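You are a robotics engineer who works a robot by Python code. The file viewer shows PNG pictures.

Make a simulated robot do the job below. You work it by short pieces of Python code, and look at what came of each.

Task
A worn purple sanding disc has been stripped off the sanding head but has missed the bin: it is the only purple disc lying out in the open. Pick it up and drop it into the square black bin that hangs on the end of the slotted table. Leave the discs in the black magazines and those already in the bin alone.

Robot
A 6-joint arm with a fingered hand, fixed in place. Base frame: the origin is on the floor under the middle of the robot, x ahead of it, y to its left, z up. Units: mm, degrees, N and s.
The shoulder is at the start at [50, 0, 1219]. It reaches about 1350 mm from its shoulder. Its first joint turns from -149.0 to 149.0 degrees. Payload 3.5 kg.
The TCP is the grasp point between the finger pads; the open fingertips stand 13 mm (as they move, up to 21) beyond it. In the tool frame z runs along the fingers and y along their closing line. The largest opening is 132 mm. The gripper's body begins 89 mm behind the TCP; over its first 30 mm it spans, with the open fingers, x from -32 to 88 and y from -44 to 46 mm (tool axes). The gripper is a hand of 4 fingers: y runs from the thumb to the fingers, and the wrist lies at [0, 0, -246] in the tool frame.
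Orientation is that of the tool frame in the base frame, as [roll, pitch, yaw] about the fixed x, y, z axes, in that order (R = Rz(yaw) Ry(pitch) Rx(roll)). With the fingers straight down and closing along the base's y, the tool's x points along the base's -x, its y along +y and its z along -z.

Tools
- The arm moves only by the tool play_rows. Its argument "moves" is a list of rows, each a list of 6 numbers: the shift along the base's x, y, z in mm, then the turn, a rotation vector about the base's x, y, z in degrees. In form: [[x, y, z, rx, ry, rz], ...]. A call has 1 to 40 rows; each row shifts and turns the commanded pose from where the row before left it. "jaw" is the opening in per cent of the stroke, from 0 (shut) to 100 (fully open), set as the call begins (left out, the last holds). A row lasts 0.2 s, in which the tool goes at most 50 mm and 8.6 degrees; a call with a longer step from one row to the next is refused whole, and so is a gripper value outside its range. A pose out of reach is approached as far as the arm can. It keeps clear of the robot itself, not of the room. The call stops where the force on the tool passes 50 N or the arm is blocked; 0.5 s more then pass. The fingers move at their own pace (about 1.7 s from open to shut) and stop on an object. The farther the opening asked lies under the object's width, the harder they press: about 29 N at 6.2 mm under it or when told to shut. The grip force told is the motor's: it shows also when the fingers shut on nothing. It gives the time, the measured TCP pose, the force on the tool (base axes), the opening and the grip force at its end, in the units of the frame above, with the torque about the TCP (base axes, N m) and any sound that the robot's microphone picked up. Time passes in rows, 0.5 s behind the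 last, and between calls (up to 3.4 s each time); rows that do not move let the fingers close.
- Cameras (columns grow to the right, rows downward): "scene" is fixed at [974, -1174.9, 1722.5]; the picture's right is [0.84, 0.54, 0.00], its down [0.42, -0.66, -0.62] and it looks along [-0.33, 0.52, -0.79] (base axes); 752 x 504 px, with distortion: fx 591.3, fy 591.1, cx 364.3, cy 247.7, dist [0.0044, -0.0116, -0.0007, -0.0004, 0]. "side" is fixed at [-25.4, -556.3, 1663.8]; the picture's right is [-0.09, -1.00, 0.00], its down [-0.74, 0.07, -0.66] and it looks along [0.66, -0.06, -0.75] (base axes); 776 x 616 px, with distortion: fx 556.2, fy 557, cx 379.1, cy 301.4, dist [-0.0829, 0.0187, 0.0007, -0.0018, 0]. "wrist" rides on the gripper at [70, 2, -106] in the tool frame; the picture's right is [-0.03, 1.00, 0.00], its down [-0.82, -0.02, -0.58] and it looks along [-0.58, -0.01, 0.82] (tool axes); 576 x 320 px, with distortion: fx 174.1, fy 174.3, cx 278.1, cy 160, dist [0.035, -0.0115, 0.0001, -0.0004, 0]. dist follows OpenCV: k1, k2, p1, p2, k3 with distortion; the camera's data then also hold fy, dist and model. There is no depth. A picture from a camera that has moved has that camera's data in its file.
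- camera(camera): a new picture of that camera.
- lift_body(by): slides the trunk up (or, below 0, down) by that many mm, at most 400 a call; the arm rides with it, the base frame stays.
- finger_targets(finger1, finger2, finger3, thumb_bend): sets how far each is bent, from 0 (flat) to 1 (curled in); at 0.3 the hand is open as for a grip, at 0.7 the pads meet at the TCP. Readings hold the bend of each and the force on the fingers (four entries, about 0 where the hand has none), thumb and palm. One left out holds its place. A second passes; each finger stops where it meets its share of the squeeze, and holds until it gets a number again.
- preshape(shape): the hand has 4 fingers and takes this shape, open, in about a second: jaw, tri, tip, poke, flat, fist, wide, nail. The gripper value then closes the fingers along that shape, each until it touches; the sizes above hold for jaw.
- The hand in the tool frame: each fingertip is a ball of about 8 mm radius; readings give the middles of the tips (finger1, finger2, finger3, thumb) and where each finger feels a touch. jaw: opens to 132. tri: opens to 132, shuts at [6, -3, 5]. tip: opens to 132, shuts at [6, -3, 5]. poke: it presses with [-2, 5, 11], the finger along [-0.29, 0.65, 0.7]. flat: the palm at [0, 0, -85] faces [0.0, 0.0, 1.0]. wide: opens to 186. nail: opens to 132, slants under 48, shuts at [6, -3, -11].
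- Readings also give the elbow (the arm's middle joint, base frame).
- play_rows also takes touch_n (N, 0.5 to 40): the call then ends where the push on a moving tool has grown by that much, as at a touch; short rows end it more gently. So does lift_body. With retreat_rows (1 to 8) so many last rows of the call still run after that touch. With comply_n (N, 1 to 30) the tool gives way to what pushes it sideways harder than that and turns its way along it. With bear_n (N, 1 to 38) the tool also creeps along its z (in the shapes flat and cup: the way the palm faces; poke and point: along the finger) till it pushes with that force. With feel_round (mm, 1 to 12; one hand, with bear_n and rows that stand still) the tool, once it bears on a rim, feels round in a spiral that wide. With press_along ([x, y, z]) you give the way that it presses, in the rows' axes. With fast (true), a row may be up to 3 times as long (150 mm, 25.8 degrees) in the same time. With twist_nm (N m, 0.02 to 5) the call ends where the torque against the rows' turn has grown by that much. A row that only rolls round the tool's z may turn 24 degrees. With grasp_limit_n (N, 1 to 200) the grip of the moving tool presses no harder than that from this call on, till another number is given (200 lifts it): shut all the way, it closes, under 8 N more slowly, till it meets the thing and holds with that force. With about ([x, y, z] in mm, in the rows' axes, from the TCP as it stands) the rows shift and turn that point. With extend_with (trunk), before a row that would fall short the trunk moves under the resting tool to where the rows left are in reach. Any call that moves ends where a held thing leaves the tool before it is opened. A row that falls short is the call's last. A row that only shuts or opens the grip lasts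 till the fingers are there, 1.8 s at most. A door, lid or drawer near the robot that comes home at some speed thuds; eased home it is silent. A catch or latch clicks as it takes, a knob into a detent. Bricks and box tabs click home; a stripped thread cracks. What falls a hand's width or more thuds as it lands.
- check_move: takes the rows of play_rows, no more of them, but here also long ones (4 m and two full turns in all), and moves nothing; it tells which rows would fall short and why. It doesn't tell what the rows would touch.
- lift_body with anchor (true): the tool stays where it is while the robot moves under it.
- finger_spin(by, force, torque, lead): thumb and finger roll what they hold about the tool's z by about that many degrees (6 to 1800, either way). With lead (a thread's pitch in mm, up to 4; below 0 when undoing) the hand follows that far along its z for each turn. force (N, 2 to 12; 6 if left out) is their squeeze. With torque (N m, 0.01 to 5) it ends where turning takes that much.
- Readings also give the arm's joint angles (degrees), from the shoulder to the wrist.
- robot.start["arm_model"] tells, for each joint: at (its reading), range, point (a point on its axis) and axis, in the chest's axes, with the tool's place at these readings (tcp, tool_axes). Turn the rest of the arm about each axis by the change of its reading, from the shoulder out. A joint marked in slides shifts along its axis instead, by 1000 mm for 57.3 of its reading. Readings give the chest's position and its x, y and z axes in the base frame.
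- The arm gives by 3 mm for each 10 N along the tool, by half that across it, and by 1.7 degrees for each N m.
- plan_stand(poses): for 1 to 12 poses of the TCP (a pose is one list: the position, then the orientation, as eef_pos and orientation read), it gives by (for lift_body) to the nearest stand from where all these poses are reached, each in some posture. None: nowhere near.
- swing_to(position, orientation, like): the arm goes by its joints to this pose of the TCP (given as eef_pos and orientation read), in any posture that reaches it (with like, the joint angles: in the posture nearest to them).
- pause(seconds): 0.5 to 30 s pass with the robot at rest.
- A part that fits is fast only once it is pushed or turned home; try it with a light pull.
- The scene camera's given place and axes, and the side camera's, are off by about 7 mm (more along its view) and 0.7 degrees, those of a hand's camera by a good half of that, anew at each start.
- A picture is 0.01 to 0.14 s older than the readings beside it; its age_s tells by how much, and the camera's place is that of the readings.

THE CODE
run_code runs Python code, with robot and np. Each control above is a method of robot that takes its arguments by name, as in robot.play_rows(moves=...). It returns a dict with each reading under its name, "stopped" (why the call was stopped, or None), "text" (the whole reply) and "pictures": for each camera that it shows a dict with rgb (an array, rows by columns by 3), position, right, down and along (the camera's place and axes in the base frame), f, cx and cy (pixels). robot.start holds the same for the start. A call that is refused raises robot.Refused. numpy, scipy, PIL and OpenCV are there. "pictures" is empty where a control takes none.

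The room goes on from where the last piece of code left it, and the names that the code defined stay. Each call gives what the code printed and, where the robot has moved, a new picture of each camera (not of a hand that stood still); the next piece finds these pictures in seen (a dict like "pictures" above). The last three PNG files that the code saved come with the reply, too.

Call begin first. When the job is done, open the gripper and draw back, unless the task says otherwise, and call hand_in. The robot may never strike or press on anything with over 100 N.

Request:
begin()

```text
The code runs in /workdir/runs/start0.
t: 0.0
eef_pos: [963.2, -41.6, 972.8]
orientation: [-179.9, 0.0, -180.0]
ft_force: [-0.7, 0.1, -0.1]
torque: [0.02, -0.02, 0.01]
gripper_width: 131.8
grip_force: 0.0
shape: jaw
bend: [0.3, 0.3, 0.3, 0.3]
finger forces: [0.0, 0.1, 0.0, 0.1, 0.1, 0.1]
fingertips: [[18.1, 74.0, 4.6], [-18.2, 74.0, 4.9], [-17.6, -74.4, 5.2], [18.0, -73.2, 5.0]]
joint angles: [2.7, 0.0, 11.1, 13.8, 0.0, -90.0, -92.7]
elbow: [861.8, -40.8, 1215.5]
trunk travel left (down, up): [-884.0, 86.0]
chest position: [-0.4, 0.2, 1219.6]
chest axes: [[1.0, 0.0, 0.0], [0.0, 1.0, 0.0], [0.0, 0.0, 1.0]]
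at 0 s; pictures: scene, wrist, side
```

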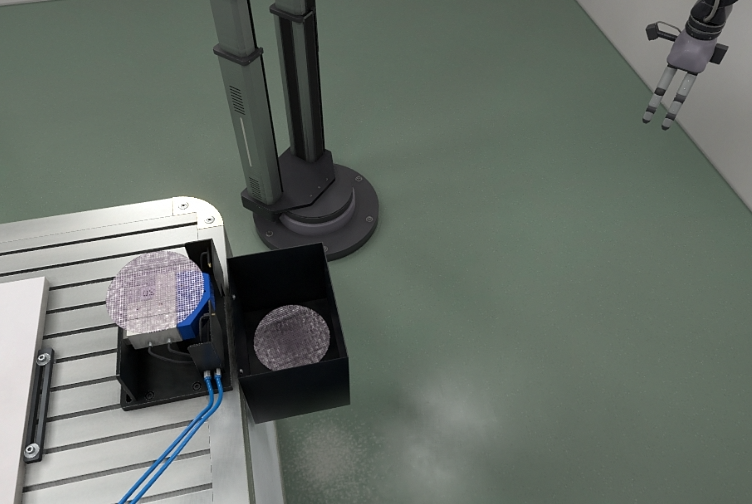

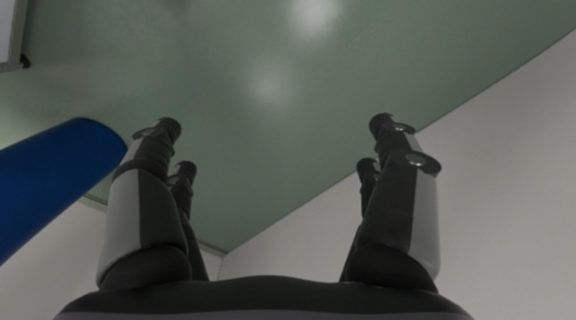

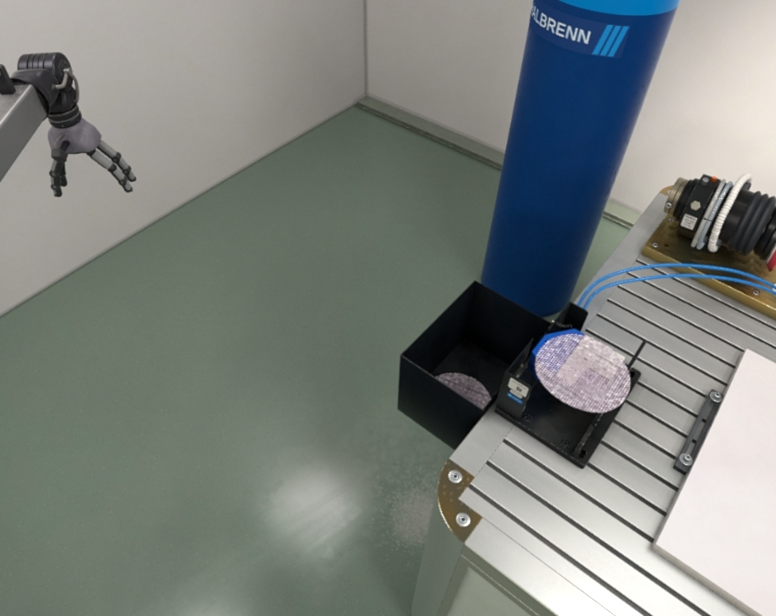

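```python
import cv2, numpy as np
from PIL import Image
S=robot.start
print(S.keys())
for k,v in S['pictures'].items():
    print(k,{a:(b if a!='rgb' else b.shape) for a,b in v.items()})
print(S['arm_model'])
def crop(p,x0,y0,x1,y1,s,name):
    im=Image.fromarray(p['rgb'][y0:y1,x0:x1]).resize(((x1-x0)*s,(y1-y0)*s),Image.BICUBIC); im.save(name)
crop(S['pictures']['scene'],80,210,370,440,4,'a.png')
crop(S['pictures']['side'],380,260,680,490,4,'b.png')
```

```text
dict_keys(['stopped', 'text', 't', 'eef_pos', 'orientation', 'ft_force', 'torque', 'gripper_width', 'grip_force', 'shape', 'bend', 'finger forces', 'fingertips', 'joint angles', 'elbow', 'trunk travel left (down, up)', 'chest position', 'chest axes', 'pictures', 'arm_model'])
scene {'position': array([  974. , -1174.9,  1722.5]), 'right': array([0.8426, 0.5385, 0.    ]), 'down': array([ 0.4239, -0.6633, -0.6167]), 'along': array([-0.3321,  0.5197, -0.7872]), 'f': 591.3, 'cx': 364.3, 'cy': 247.7, 'fy': 591.1, 'dist': array([ 0.0044, -0.0116, -0.0007, -0.0004,  0.    ]), 'model': 'radial', 'age_s': 0.043, 'rgb': (504, 752, 3)}
wrist {'position': array([ 893.6,  -40.3, 1079.3]), 'right': array([ 2.530e-02,  9.997e-01, -2.000e-04]), 'down': array([ 0.8173, -0.0205,  0.576 ]), 'along': array([ 0.5758, -0.0148, -0.8175]), 'f': 174.1, 'cx': 278.1, 'cy': 160.0, 'fy': 174.3, 'dist': array([ 0.035 , -0.0115,  0.0001, -0.0004,  0.    ]), 'model': 'radial', 'age_s': 0.047, 'rgb': (320, 576, 3)}
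side {'position': array([ -25.4, -556.3, 1663.8]), 'right': array([-0.0905, -0.9959,  0.    ]), 'down': array([-0.7446,  0.0677, -0.6641]), 'along': array([ 0.6614, -0.0601, -0.7476]), 'f': 556.2, 'cx': 379.1, 'cy': 301.4, 'fy': 557.0, 'dist': array([-0.0829,  0.0187,  0.0007, -0.0018,  0.    ]), 'model': 'radial', 'age_s': 0.034, 'rgb': (616, 776, 3)}
{'at': [2.67, 0.0, 11.14, 13.79, -0.01, -90.0, -92.67], 'range': [[-147.0, 147.0], [0.0, 0.0], [0.0, 18.0], [0.0, 18.0], [-164.0, 164.0], [-115.0, 115.0], [-172.0, 172.0]], 'point': [[50.0, 0.0, -110.0], [50.0, 0.0, 0.0], [603.9, -25.8, 0.0], [864.4, -38.0, 0.0], [864.4, -38.0, 0.0], [964.3, -42.6, 0.0], [964.3, -42.6, -65.0]], 'axis': [[0.0, 0.0, -1.0], [0.0, 0.0, 0.0], [0.9989, -0.0466, 0.0], [0.9989, -0.0466, 0.0], [0.9989, -0.0466, 0.0], [-0.0466, -0.9989, 0.0001], [0.0, -0.0001, -1.0]], 'slides': [False, False, True, True, False, False, False], 'tcp': [964.3, -42.7, -246.4], 'tool_axes': [[-1.0, 0.0, 0.0], [0.0, 1.0, -0.0001], [0.0, -0.0001, -1.0]]}
at 0 s; pictures: a.png, b.png
```

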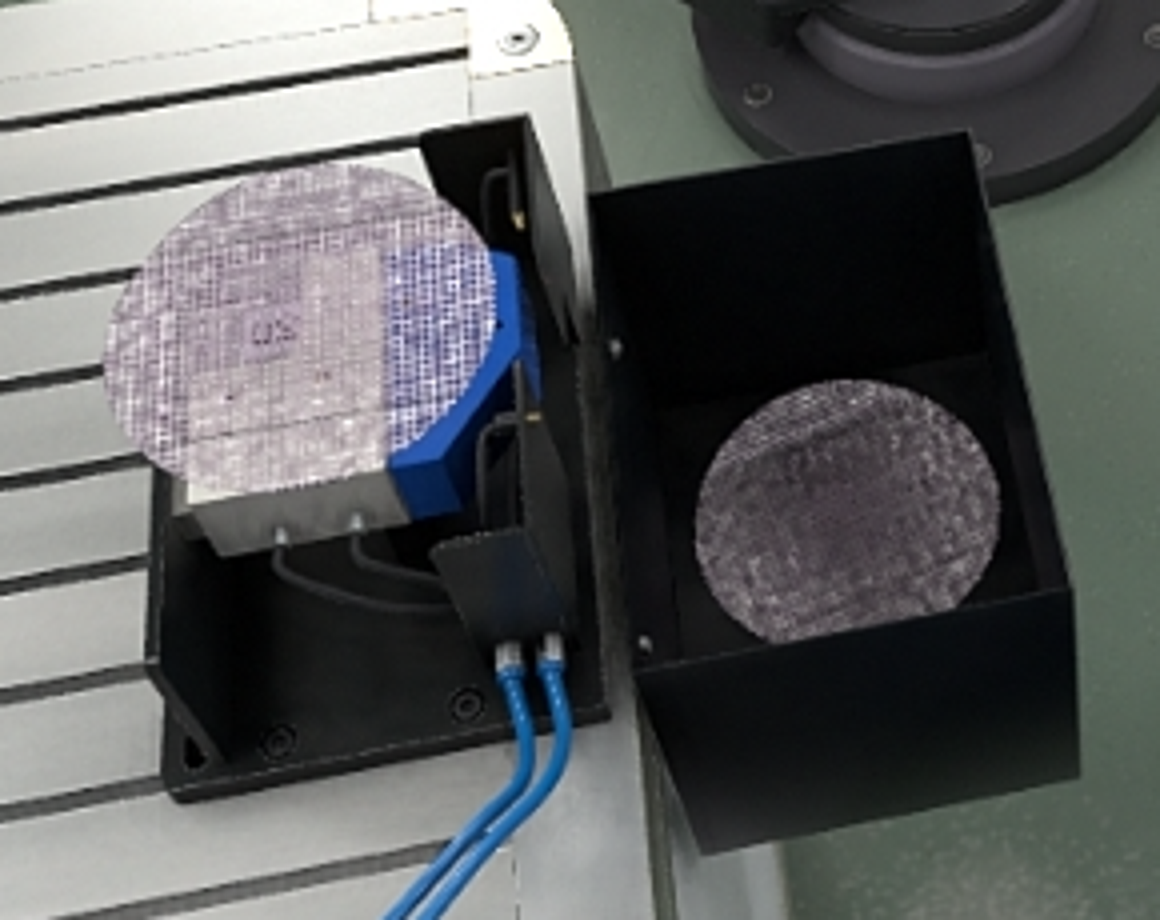

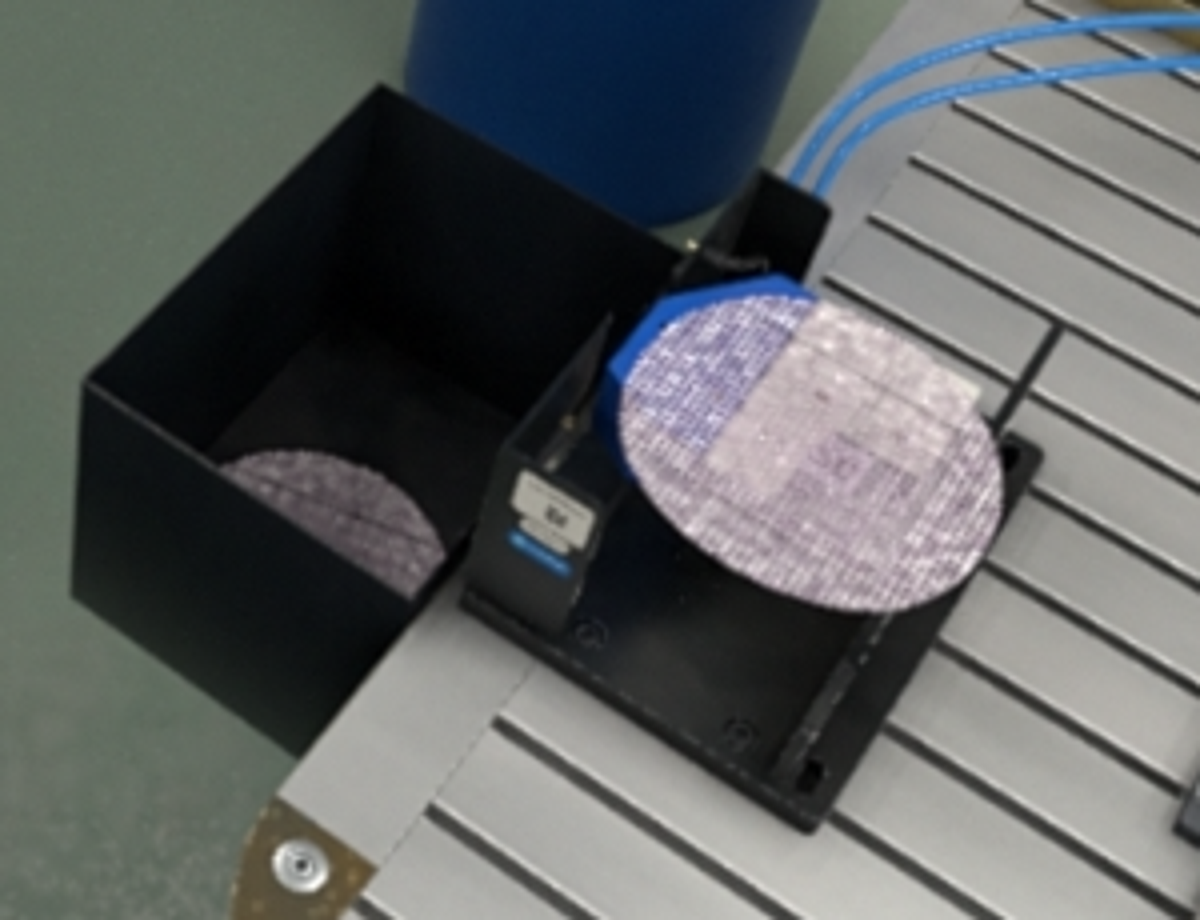

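```python
def ray(p,u,v):
    K=np.array([[p['f'],0,p['cx']],[0,p['fy'],p['cy']],[0,0,1]])
    x,y=cv2.undistortPoints(np.array([[[u,v]]],float),K,np.array(p['dist']))[0,0]
    d=p['along']+x*p['right']+y*p['down']; return np.array(p['position'],float),d/np.linalg.norm(d)
def proj(p,X):
    X=np.atleast_2d(X)-p['position']
    c=np.stack([X@p['right'],X@p['down'],X@p['along']],1)
    K=np.array([[p['f'],0,p['cx']],[0,p['fy'],p['cy']],[0,0,1]])
    return cv2.projectPoints(c,np.zeros(3),np.zeros(3),K,np.array(p['dist']))[0][:,0]
def tri(*obs):
    A=np.zeros((3,3));b=np.zeros(3);rs=[]
    for p,u,v in obs:
        o,d=ray(p,u,v);M=np.eye(3)-np.outer(d,d);A+=M;b+=M@o;rs.append((o,M))
    X=np.linalg.solve(A,b);return X.round(1),[round(np.linalg.norm(M@(X-o)),1) for o,M in rs]
def onz(p,u,v,z):
    o,d=ray(p,u,v);return o+d*(z-o[2])/d[2]
sc=S['pictures']['scene'];sd=S['pictures']['side']
A=lambda x,y:(sc,80+(x+.5)/4-.5,210+(y+.5)/4-.5)
B=lambda x,y:(sd,380+(x+.5)/4-.5,260+(y+.5)/4-.5)
pts={'label':((273,330),(836,458)),
'bin_far_in(robot side, table)':((592,197),(465,545)),
'bin robot side outer':((969,131),(86,381)),
'bin far outer':((1071,589),(381,86)),
'screw corner':((517,38),(300,865)),
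'base plate corner':((178,800),(1043,452)),
'plate screw':((278,742),(1043,452)),
'blue/grey corner':((388,458),(820,300)),
'grey corner':((188,503),(980,390)),
'bin bottom':((1081,776),(330,320)),
}
for k,(a,b) in pts.items(): print(k,tri(A(*a),B(*b)))
```

```text
label (array([ 418.7, -922.9,  959.5]), [np.float64(2.7), np.float64(2.7)])
bin_far_in(robot side, table) (array([ 435.9, -783.4,  897.1]), [np.float64(4.5), np.float64(4.5)])
bin robot side outer (array([ 544.4, -646.8,  875.2]), [np.float64(0.1), np.float64(0.1)])
bin far outer (array([ 711.7, -813.8,  871.2]), [np.float64(0.5), np.float64(0.5)])
screw corner (array([ 320.9, -705.5,  859.2]), [np.float64(2.1), np.float64(2.1)])
base plate corner (array([  473.7, -1066.2,   863.2]), [np.float64(1.8), np.float64(1.8)])
plate screw (array([  479. , -1045. ,   868.3]), [np.float64(17.6), np.float64(17.6)])
blue/grey corner (array([ 495.3, -941.8,  958.8]), [np.float64(1.6), np.float64(1.6)])
grey corner (array([ 446.2, -994. ,  956.6]), [np.float64(2.8), np.float64(2.8)])
bin bottom (array([ 711.3, -810.6,  682.9]), [np.float64(1.7), np.float64(1.7)])
at 0 s; pictures: none, as the robot has not moved
```

```python
from scipy.optimize import least_squares
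ea=[(104,370),(118,310),(160,245),(220,195),(280,170),(340,163),(400,175),(450,205),(485,250),(497,310),(480,375),(440,425),(390,460),(330,485),(270,492),(200,487),(150,460),(115,415)]
eb=[(620,400),(635,350),(680,312),(740,296),(800,298),(870,318),(930,358),(975,405),(1000,460),(1002,515),(980,565),(930,602),(870,611),(800,598),(730,565),(670,515),(632,460)]
def fit(p,zs):
    def res(q):
        c=q[:3];r=q[3];n=np.array([q[4],q[5],1]);n/=np.linalg.norm(n);out=[]
        for (pp,u,v) in [A(*e) for e in ea]+[B(*e) for e in eb]:
            o,d=ray(pp,u,v);X=o+d*((c-o)@n)/(d@n);out.append(np.linalg.norm(X-c)-r)
        return out
    r=least_squares(res,[420,-920,958,75,0,0]);return r.x.round(3),np.std(r.fun)
print(fit(0,0))
def topdown(p,z,x0,x1,y0,y1,s=2):
    xs=np.arange(x0,x1,1/s);ys=np.arange(y1,y0,-1/s)
    X,Y=np.meshgrid(xs,ys);P=np.stack([X.ravel(),Y.ravel(),np.full(X.size,z)],1)
    uv=proj(p,P).reshape(X.shape+(2,)).astype(np.float32)
    im=cv2.remap(p['rgb'],uv[...,0],uv[...,1],cv2.INTER_CUBIC).copy()
    for x in range(int(np.ceil(x0/50)*50),x1,50):
        cv2.line(im,(int((x-x0)*s),0),(int((x-x0)*s),12),(255,255,0),1);cv2.putText(im,str(x),(int((x-x0)*s)-14,24),0,.4,(255,255,0),1)
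        for y in range(int(np.ceil(y0/50)*50),y1,50): cv2.circle(im,(int((x-x0)*s),int((y1-y)*s)),2,(255,0,0),-1)
    for y in range(int(np.ceil(y0/50)*50),y1,50):
        cv2.putText(im,str(y),(0,int((y1-y)*s)+4),0,.4,(255,255,0),1)
    return im
Image.fromarray(topdown(sc,958,250,750,-1100,-600)).save('a.png')
Image.fromarray(topdown(sd,958,250,750,-1100,-600)).save('b.png')
```

```text
(array([ 4.26141e+02, -9.15156e+02,  9.60440e+02,  7.44690e+01,
        2.40000e-02, -5.70000e-02]), np.float64(1.672570407688218))
at 0 s; pictures: a.png, b.png
```

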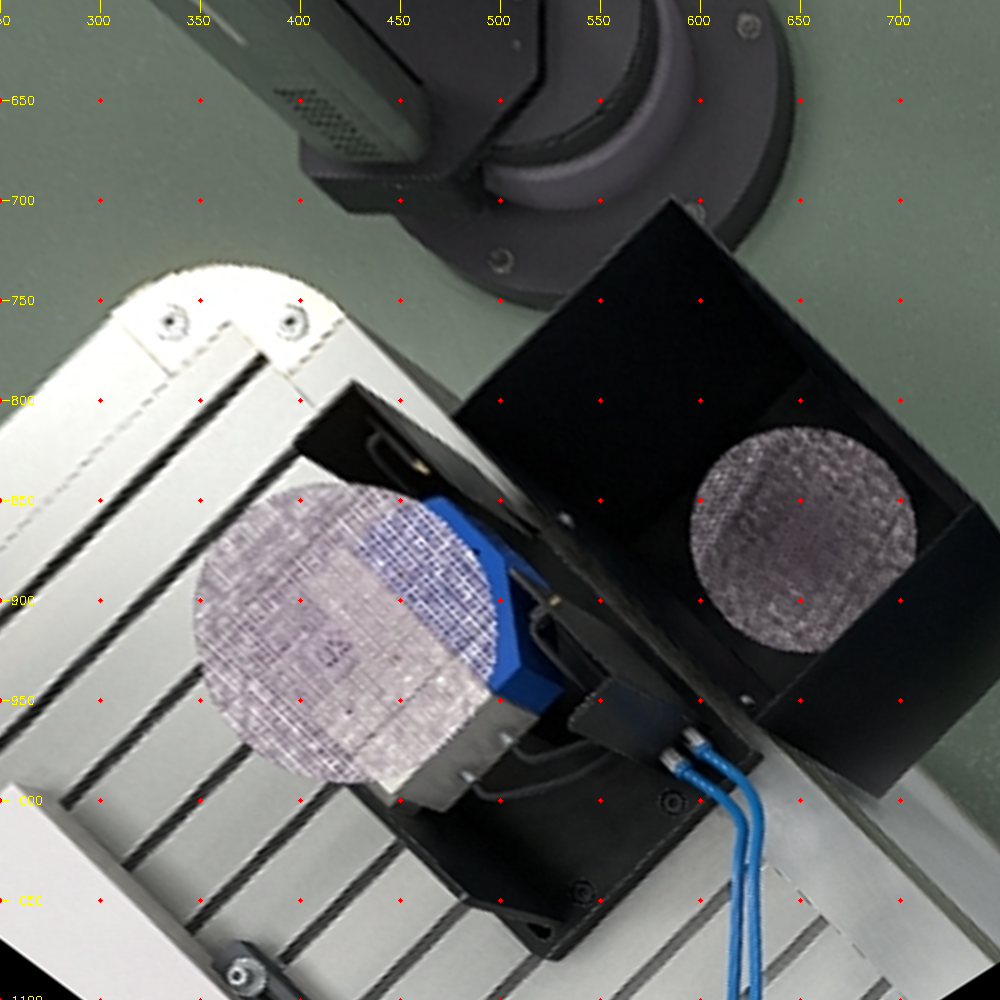

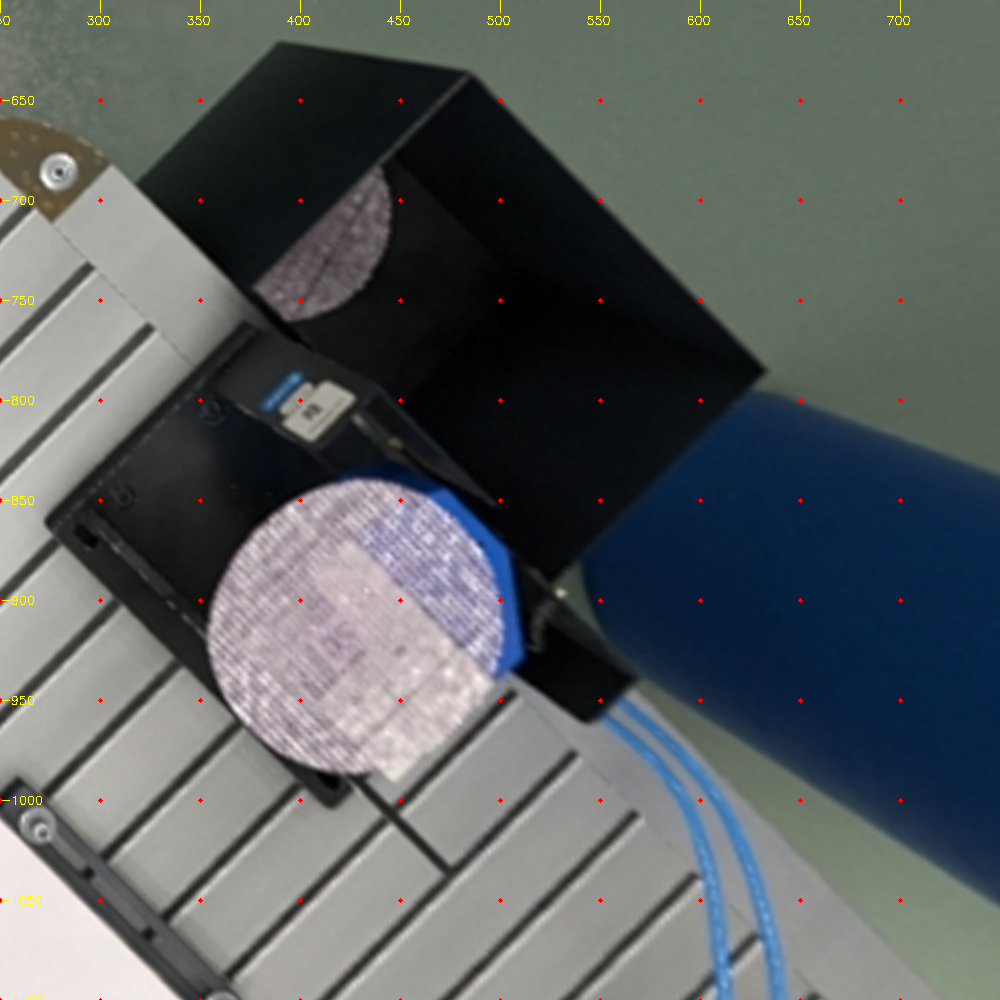

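```python
from scipy.spatial.transform import Rotation as Rot
C=np.array([426,-915,959.]);av=np.array([1,-1,0])/2**.5;bv=np.array([1,1,0])/2**.5
def loc(X): X=np.array(X);return np.array([(X-C)@av,(X-C)@bv,X[2]]).round(1)
def glob(a,b,z): X=C+a*av+b*bv;X[2]=z;return X
for k,(a,b) in {'rib top far':((150,662),(1060,325)),'guard near top outer':((527,116),(510,440)),'guard near top inner':((420,135),(603,500)),'guard far top outer':((523,531),(765,170)),'guard far top inner':((431,545),(830,207)),'plate far corner':((178,800),(1043,452))}.items():
    X,e=tri(A(*a),B(*b));print(k,X,loc(X),e)
for q in [(592,197),(969,131),(1071,589),(636,673)]:
    X=onz(*A(*q),873);print('bin',X.round(),loc(X))
for q in [(465,595),(812,828),(1043,452)]:
    X=onz(*B(*q),868);print('plate',X.round(),loc(X))
print('column',onz(sd,483,275,0),onz(sd,572,295,0),onz(sd,535,317,0))
Rg=np.stack([bv,[0,0,1],av],1);print(np.linalg.det(Rg))
eg=Rot.from_matrix(Rg).as_euler('xyz',degrees=True);print(eg)
for P in [glob(-200,0,1100),glob(-200,0,959),glob(-55,0,959)]:
    print(P,robot.plan_stand(poses=[list(P)+list(eg)]))
```

```text
rib top far [  478.7 -1044.9   950.2] [129.1 -54.6 950.2] [np.float64(3.3), np.float64(3.3)]
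guard near top outer [ 434.5 -794.6  967.5] [-79.1  91.1 967.5] [np.float64(1.3), np.float64(1.3)]
guard near top inner [ 404.6 -824.3  966.7] [-79.3  49.  966.7] [np.float64(2.4), np.float64(2.4)]
guard far top outer [ 561.4 -939.1  964.2] [112.8  78.7 964.2] [np.float64(2.2), np.float64(2.2)]
guard far top inner [ 538.1 -960.7  964.6] [111.6  47.  964.6] [np.float64(3.0), np.float64(3.0)]
plate far corner [  473.7 -1066.2   863.2] [140.6 -73.2 863.2] [np.float64(1.8), np.float64(1.8)]
bin [ 422. -768.  873.] [-106.6  101.4  873. ]
bin [ 543. -646.  873.] [-107.6  273.4  873. ]
bin [ 712. -815.  873.] [131.6 272.9 873. ]
bin [ 590. -936.  873.] [130.7 100.5 873. ]
plate [ 427. -790.  868.] [-87.2  88.9 868. ]
plate [ 312. -902.  868.] [-89.7 -70.9 868. ]
plate [  471. -1061.   868.] [135.7 -71.4 868. ]
column [ 1554.47475732 -1137.57554924     0.        ] [ 1410.20154136 -1479.32235605     0.        ] [ 1.30957980e+03 -1.29365320e+03 -2.27373675e-13]
0.9999999999999999
[90.  0. 45.]
[ 284.57864376 -773.57864376 1100.        ] {'stopped': None, 'text': 'by: None', 'by': None, 'pictures': {}}
[ 284.57864376 -773.57864376  959.        ] {'stopped': None, 'text': 'by: None', 'by': None, 'pictures': {}}
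[ 387.10912703 -876.10912703  959.        ] {'stopped': None, 'text': 'by: None', 'by': None, 'pictures': {}}
at 0 s; pictures: scene, wrist, side
```

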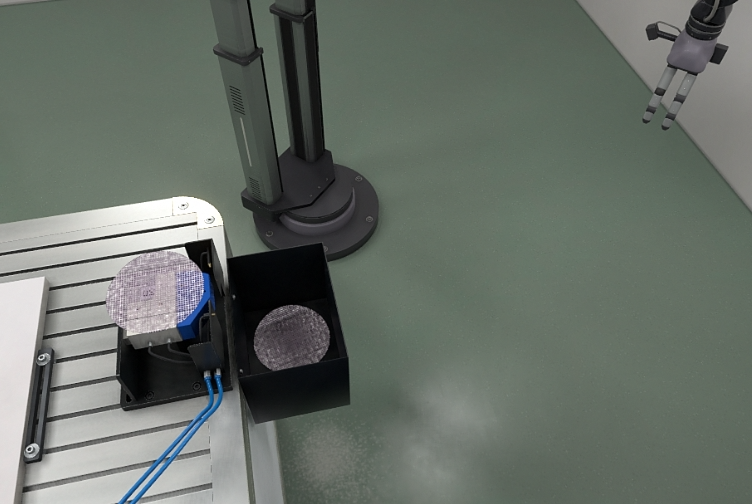

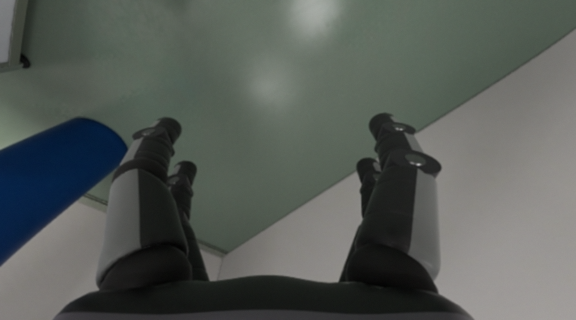

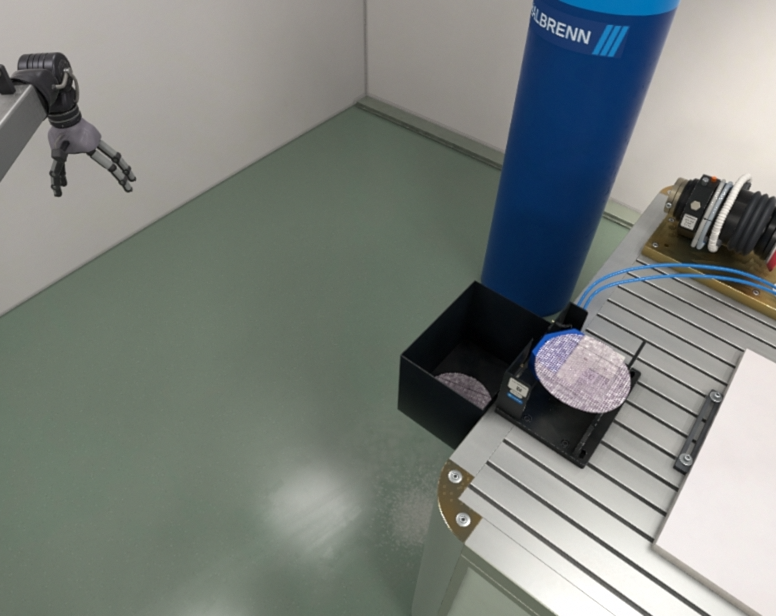

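```python
def Rof(r): return Rot.from_euler('xyz',r['orientation'],degrees=True)
last=S
P0=np.array(S['eef_pos']);R0=Rof(S)
def chk(P,R,cur=None):
    cur=cur or last
    rv=(Rot.from_matrix(R)*Rof(cur).inv()).as_rotvec(degrees=True)
    return robot.check_move(moves=[list(map(float,np.r_[np.array(P)-cur['eef_pos'],rv]))])['text']
print(chk(glob(-200,0,1219),Rg))
print(chk(glob(-200,0,959),Rg))
print(chk(P0+[0,0,60],R0.as_matrix()))
print(chk(P0+[0,0,-100],R0.as_matrix()))
for z in [1219,1200,1150,1119,1019,969,959,919]:
    print(z,robot.plan_stand(poses=[list(map(float,glob(-55,0,z)))+[90,0,45]])['text'], robot.plan_stand(poses=[list(map(float,glob(-55,0,z-246)))+[180,0,180]])['text'])
```

```text
would fall short: row 1 (row 1: the arm can't take that pose from this posture; short by 1024.0 mm and 148.0 degrees; another posture of the arm reaches the last pose; with extend_with the robot looks for a place from which the rows are in reach)
fingertips at the last pose, as now bent (base frame): [[302.0, -765.0, 1293.0], [276.0, -791.0, 1293.0], [277.0, -791.0, 1145.0], [302.0, -766.0, 1145.0]]
would fall short: row 1 (row 1: the arm can't take that pose from this posture; short by 923.0 mm and 138.0 degrees; no clear posture reaches the last pose from here; with extend_with the robot looks for a place from which the rows are in reach)
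fingertips at the last pose, as now bent (base frame): [[302.0, -765.0, 1033.0], [276.0, -791.0, 1033.0], [277.0, -791.0, 885.0], [302.0, -766.0, 885.0]]
would fall short: row 1 (row 1: the arm can't take that pose from this posture; short by 61.0 mm and 0.0 degrees; no clear posture reaches the last pose from here; with extend_with the robot looks for a place from which the rows are in reach)
fingertips at the last pose, as now bent (base frame): [[946.0, 31.0, 1028.0], [982.0, 31.0, 1028.0], [982.0, -117.0, 1028.0], [946.0, -117.0, 1028.0]]
would fall short: row 1 (row 1: the arm can't take that pose from this posture; short by 99.0 mm and 0.0 degrees; the last pose is in reach with the trunk moved by -100.0 mm; with extend_with the robot looks for a place from which the rows are in reach)
fingertips at the last pose, as now bent (base frame): [[946.0, 31.0, 868.0], [982.0, 31.0, 868.0], [982.0, -117.0, 868.0], [946.0, -117.0, 868.0]]
1219 by: 0.0 by: 0.0
1200 by: None by: None
1150 by: None by: None
1119 by: -100.0 by: -100.0
1019 by: -200.0 by: -200.0
969 by: None by: None
959 by: None by: None
919 by: -300.0 by: -300.0
at 0 s; pictures: scene, wrist, side
```

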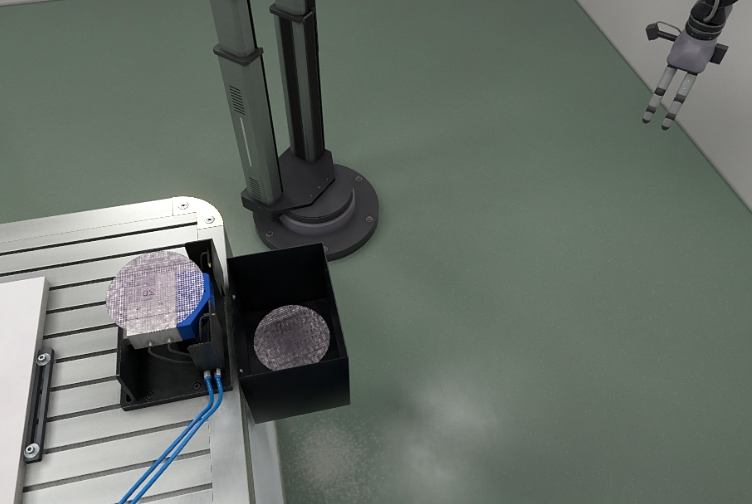

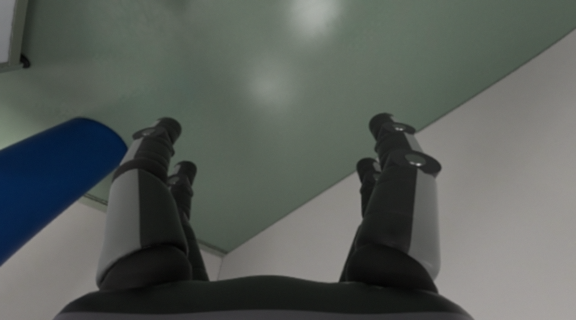

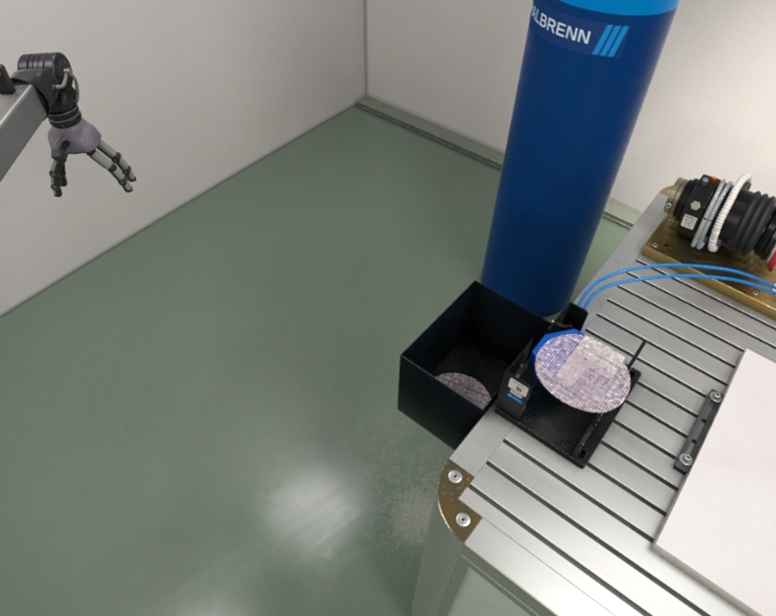

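```python
R00=np.array([[0,0,1],[1,0,0],[0,1,0]],float)
def fk(q,h):  # q=(q1,d,q5,q6,q7)
    Rz=Rot.from_euler('z',-q[0],degrees=True)
    R=Rz*Rot.from_euler('x',q[2],degrees=True)*Rot.from_euler('y',-q[3],degrees=True)*Rot.from_euler('x',q[4],degrees=True)*Rot.from_matrix(R00)
    W=np.array([49.6,0,h])+Rz.apply([q[1],0,0])
    return W+R.apply([0,0,246.4]),R
def qof(r):
    j=r['joint angles'];return np.array([j[0],480.1+(j[2]+j[3])*1000/57.3,j[4],j[5],j[6]])
print(fk(qof(S),1219.6)[0],fk(qof(S),1219.6)[1].as_euler('xyz',degrees=True))
def ik(P,R,q0):
    R=R if isinstance(R,Rot) else Rot.from_matrix(R)
    def res(x):
        p,r=fk(x[:5],x[5]);return np.r_[p-P,(r*R.inv()).as_rotvec(degrees=True)*4]
    s=least_squares(res,np.r_[q0,P[2]]);return s.x[:5],s.x[5],np.abs(s.fun).max()
def jrows(q0,q1,step=35,astep=5):
    n=2
    while True:
        ts=np.linspace(0,1,n+1);ts=ts*.5+.5*(3*ts**2-2*ts**3)
        ps=[fk(q0+(q1-q0)*t,0) for t in ts]
        rows=[np.r_[b[0]-a[0],(b[1]*a[1].inv()).as_rotvec(degrees=True)] for a,b in zip(ps,ps[1:])]
        if max(np.linalg.norm(r[:3]) for r in rows)<=step and max(np.linalg.norm(r[3:]) for r in rows)<=astep: return [list(map(float,r)) for r in rows]
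        n+=1
def show(r):
    global last;last=r
    print({k:r.get(k) for k in ['stopped','eef_pos','orientation','ft_force','gripper_width','grip_force','joint angles','chest position']},'loc',loc(r['eef_pos']))
    return r
qt,h,e=ik(glob(-200,0,1219),Rg,[80,600,90,-32,-90]);print(qt,h,e)
q0=qof(last);qm=qt.copy();qm[0]=20
rows=jrows(q0,qm);print(len(rows));print(robot.check_move(moves=rows)['text'])
r=show(robot.play_rows(moves=rows))
```

```text
[963.23959243 -43.08614944 973.2       ] [-1.80000000e+02  1.27222187e-14 -1.80000000e+02]
[ 84.21248731 602.41823339  90.         -39.21248731 -90.        ] 1218.9999999999807 8.222968972404487e-10
28
every row is in reach
fingertips at the last pose, as now bent (base frame): [[848.0, -106.0, 1293.0], [860.0, -140.0, 1293.0], [860.0, -140.0, 1145.0], [848.0, -106.0, 1145.0]]
{'stopped': None, 'eef_pos': [849.5, -125.0, 1218.7], 'orientation': [90.3, -0.1, 109.4], 'ft_force': [-0.1, 0.5, -0.5], 'gripper_width': 131.8, 'grip_force': 0.0, 'joint angles': [20.0, 0.0, 2.3, 4.8, 89.6, -39.5, -89.5], 'chest position': [-0.5, 0.1, 1219.5]} loc [-259.2  858.1 1218.7]
at 6 s; pictures: scene, wrist, side
```

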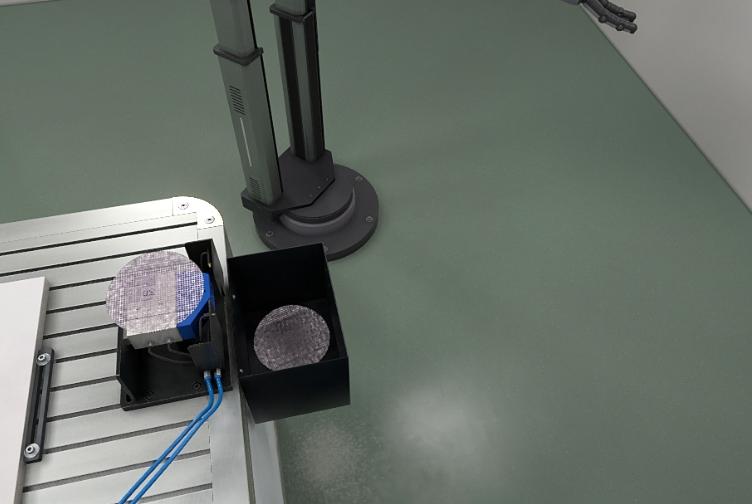

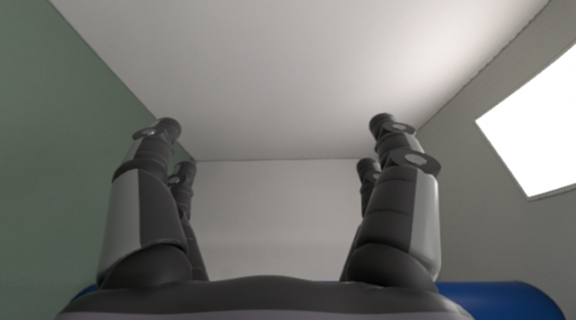

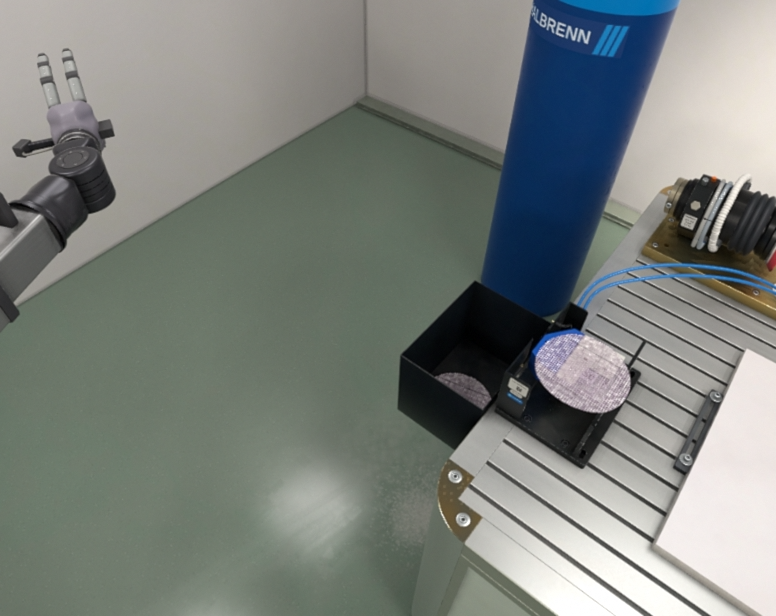

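```python
qn=qt.copy();qn[0]=66
rows=jrows(qm,qn);print(len(rows))
r=show(robot.play_rows(moves=rows,jaw=40))
```

```text
24
{'stopped': None, 'eef_pos': [515.7, -663.2, 1218.7], 'orientation': [89.8, 0.0, 63.4], 'ft_force': [-0.4, 0.8, 1.1], 'gripper_width': 52.2, 'grip_force': 0.1, 'joint angles': [66.1, 0.0, 2.5, 4.6, 90.3, -39.5, -90.1], 'chest position': [-0.1, -0.5, 1218.0]} loc [-114.6  241.5 1218.7]
at 11 s; pictures: scene, wrist, side
```

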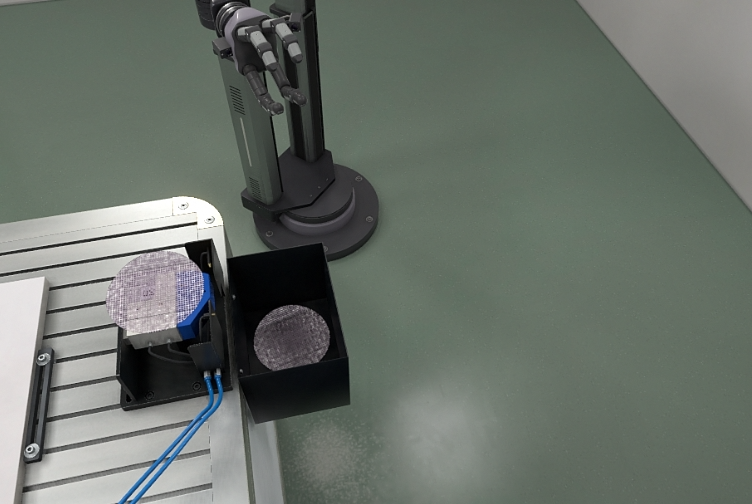

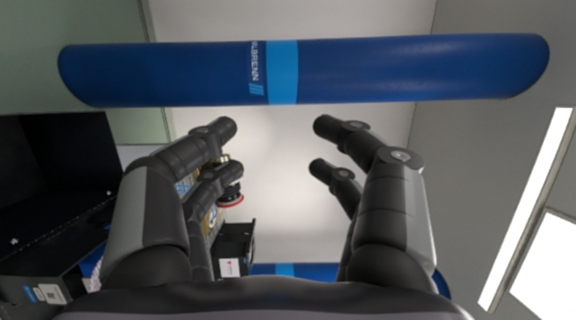

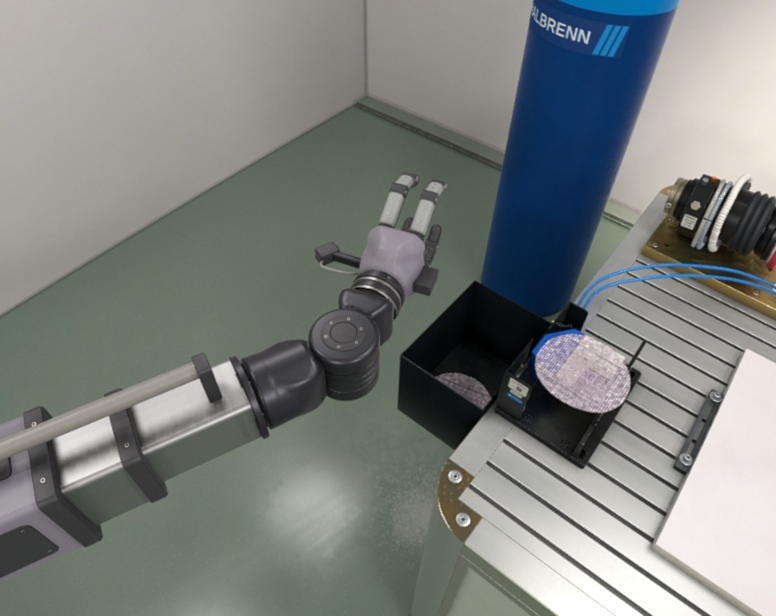

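```python
rows=jrows(qn,qt,step=30)
r=show(robot.play_rows(moves=rows))
r=show(robot.lift_body(by=-130))
print(r['text'])
```

```text
{'stopped': None, 'eef_pos': [284.6, -773.0, 1217.8], 'orientation': [89.8, -0.1, 45.0], 'ft_force': [0.1, 0.3, 0.2], 'gripper_width': 52.2, 'grip_force': 0.2, 'joint angles': [84.3, 0.0, 2.5, 4.5, 90.3, -39.4, -90.1], 'chest position': [-0.1, -0.5, 1218.0]} loc [-2.0040e+02  4.0000e-01  1.2178e+03]
{'stopped': None, 'eef_pos': [286.7, -773.0, 1088.5], 'orientation': [89.9, 0.1, 45.0], 'ft_force': [0.1, 0.0, -0.5], 'gripper_width': 52.2, 'grip_force': 0.0, 'joint angles': [84.2, 0.0, 2.6, 4.5, 90.1, -39.3, -90.2], 'chest position': [-0.2, 0.6, 1087.9]} loc [-198.9    1.9 1088.5]
t: 15.8
eef_pos: [286.7, -773.0, 1088.5]
orientation: [89.9, 0.1, 45.0]
ft_force: [0.1, 0.0, -0.5]
torque: [-0.01, -0.01, -0.01]
gripper_width: 52.2
grip_force: 0.0
shape: jaw
bend: [0.54, 0.54, 0.54, 0.54]
finger forces: [0.0, 0.0, 0.0, 0.0, 0.0, 0.1]
fingertips: [[17.9, 33.7, 5.5], [-18.4, 33.6, 5.3], [-17.8, -33.9, 4.5], [18.4, -33.5, 6.2]]
joint angles: [84.2, 0.0, 2.6, 4.5, 90.1, -39.3, -90.2]
elbow: [100.8, -501.4, 1087.5]
trunk travel left (down, up): [-754.0, 216.0]
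chest position: [-0.2, 0.6, 1087.9]
chest axes: [[1.0, 0.0, 0.0], [0.0, 1.0, 0.0], [0.0, 0.0, 1.0]]
at 16 s; pictures: scene, wrist, side
```

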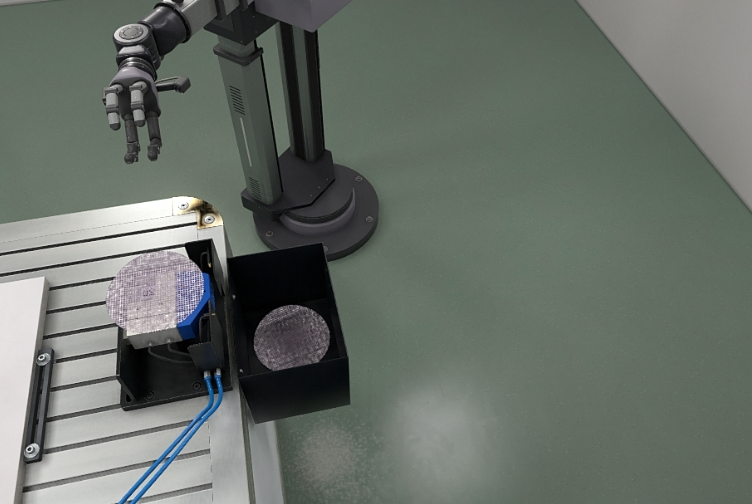

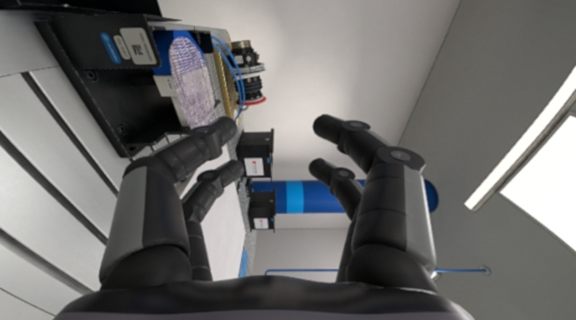

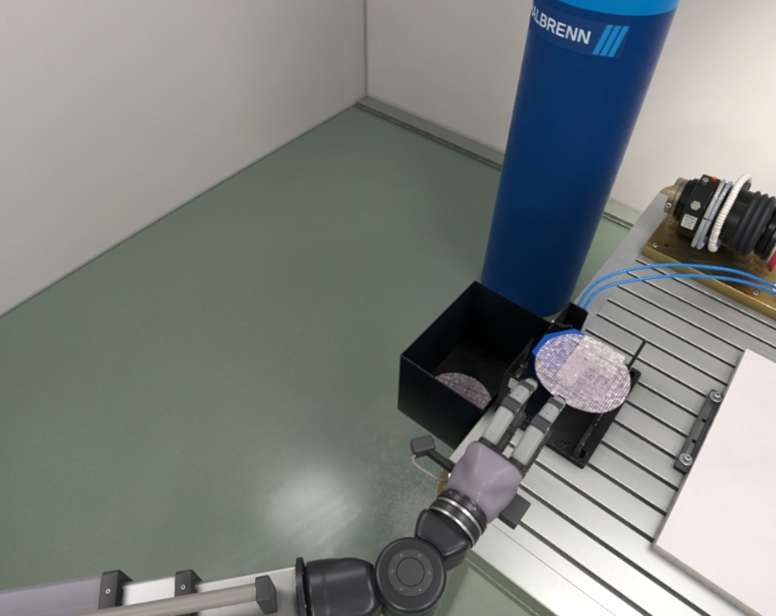

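```python
w1=seen['wrist'];sc1=seen['scene'];sd1=seen['side'];r1=last
r=show(robot.lift_body(by=-125,touch_n=8))
w2=robot.camera(camera='wrist')['pictures']['wrist']
def wv(p,name,box=(100,0,400,240),s=4):
    x0,y0,x1,y1=box
    im=Image.fromarray(p['rgb'][y0:y1,x0:x1]).resize(((x1-x0)*s,(y1-y0)*s),Image.BICUBIC).rotate(90,expand=True);im.save(name)
wv(w1,'a.png');wv(w2,'b.png')
```

```text
{'stopped': None, 'eef_pos': [284.4, -773.6, 964.0], 'orientation': [90.0, 0.1, 45.0], 'ft_force': [0.4, 0.4, 0.8], 'gripper_width': 52.2, 'grip_force': 0.1, 'joint angles': [84.3, 0.0, 2.6, 4.5, 90.0, -39.3, -90.1], 'chest position': [-1.4, 0.4, 963.7]} loc [-2.001e+02 -1.000e-01  9.640e+02]
at 24 s; pictures: scene, wrist, side, a.png, b.png
```

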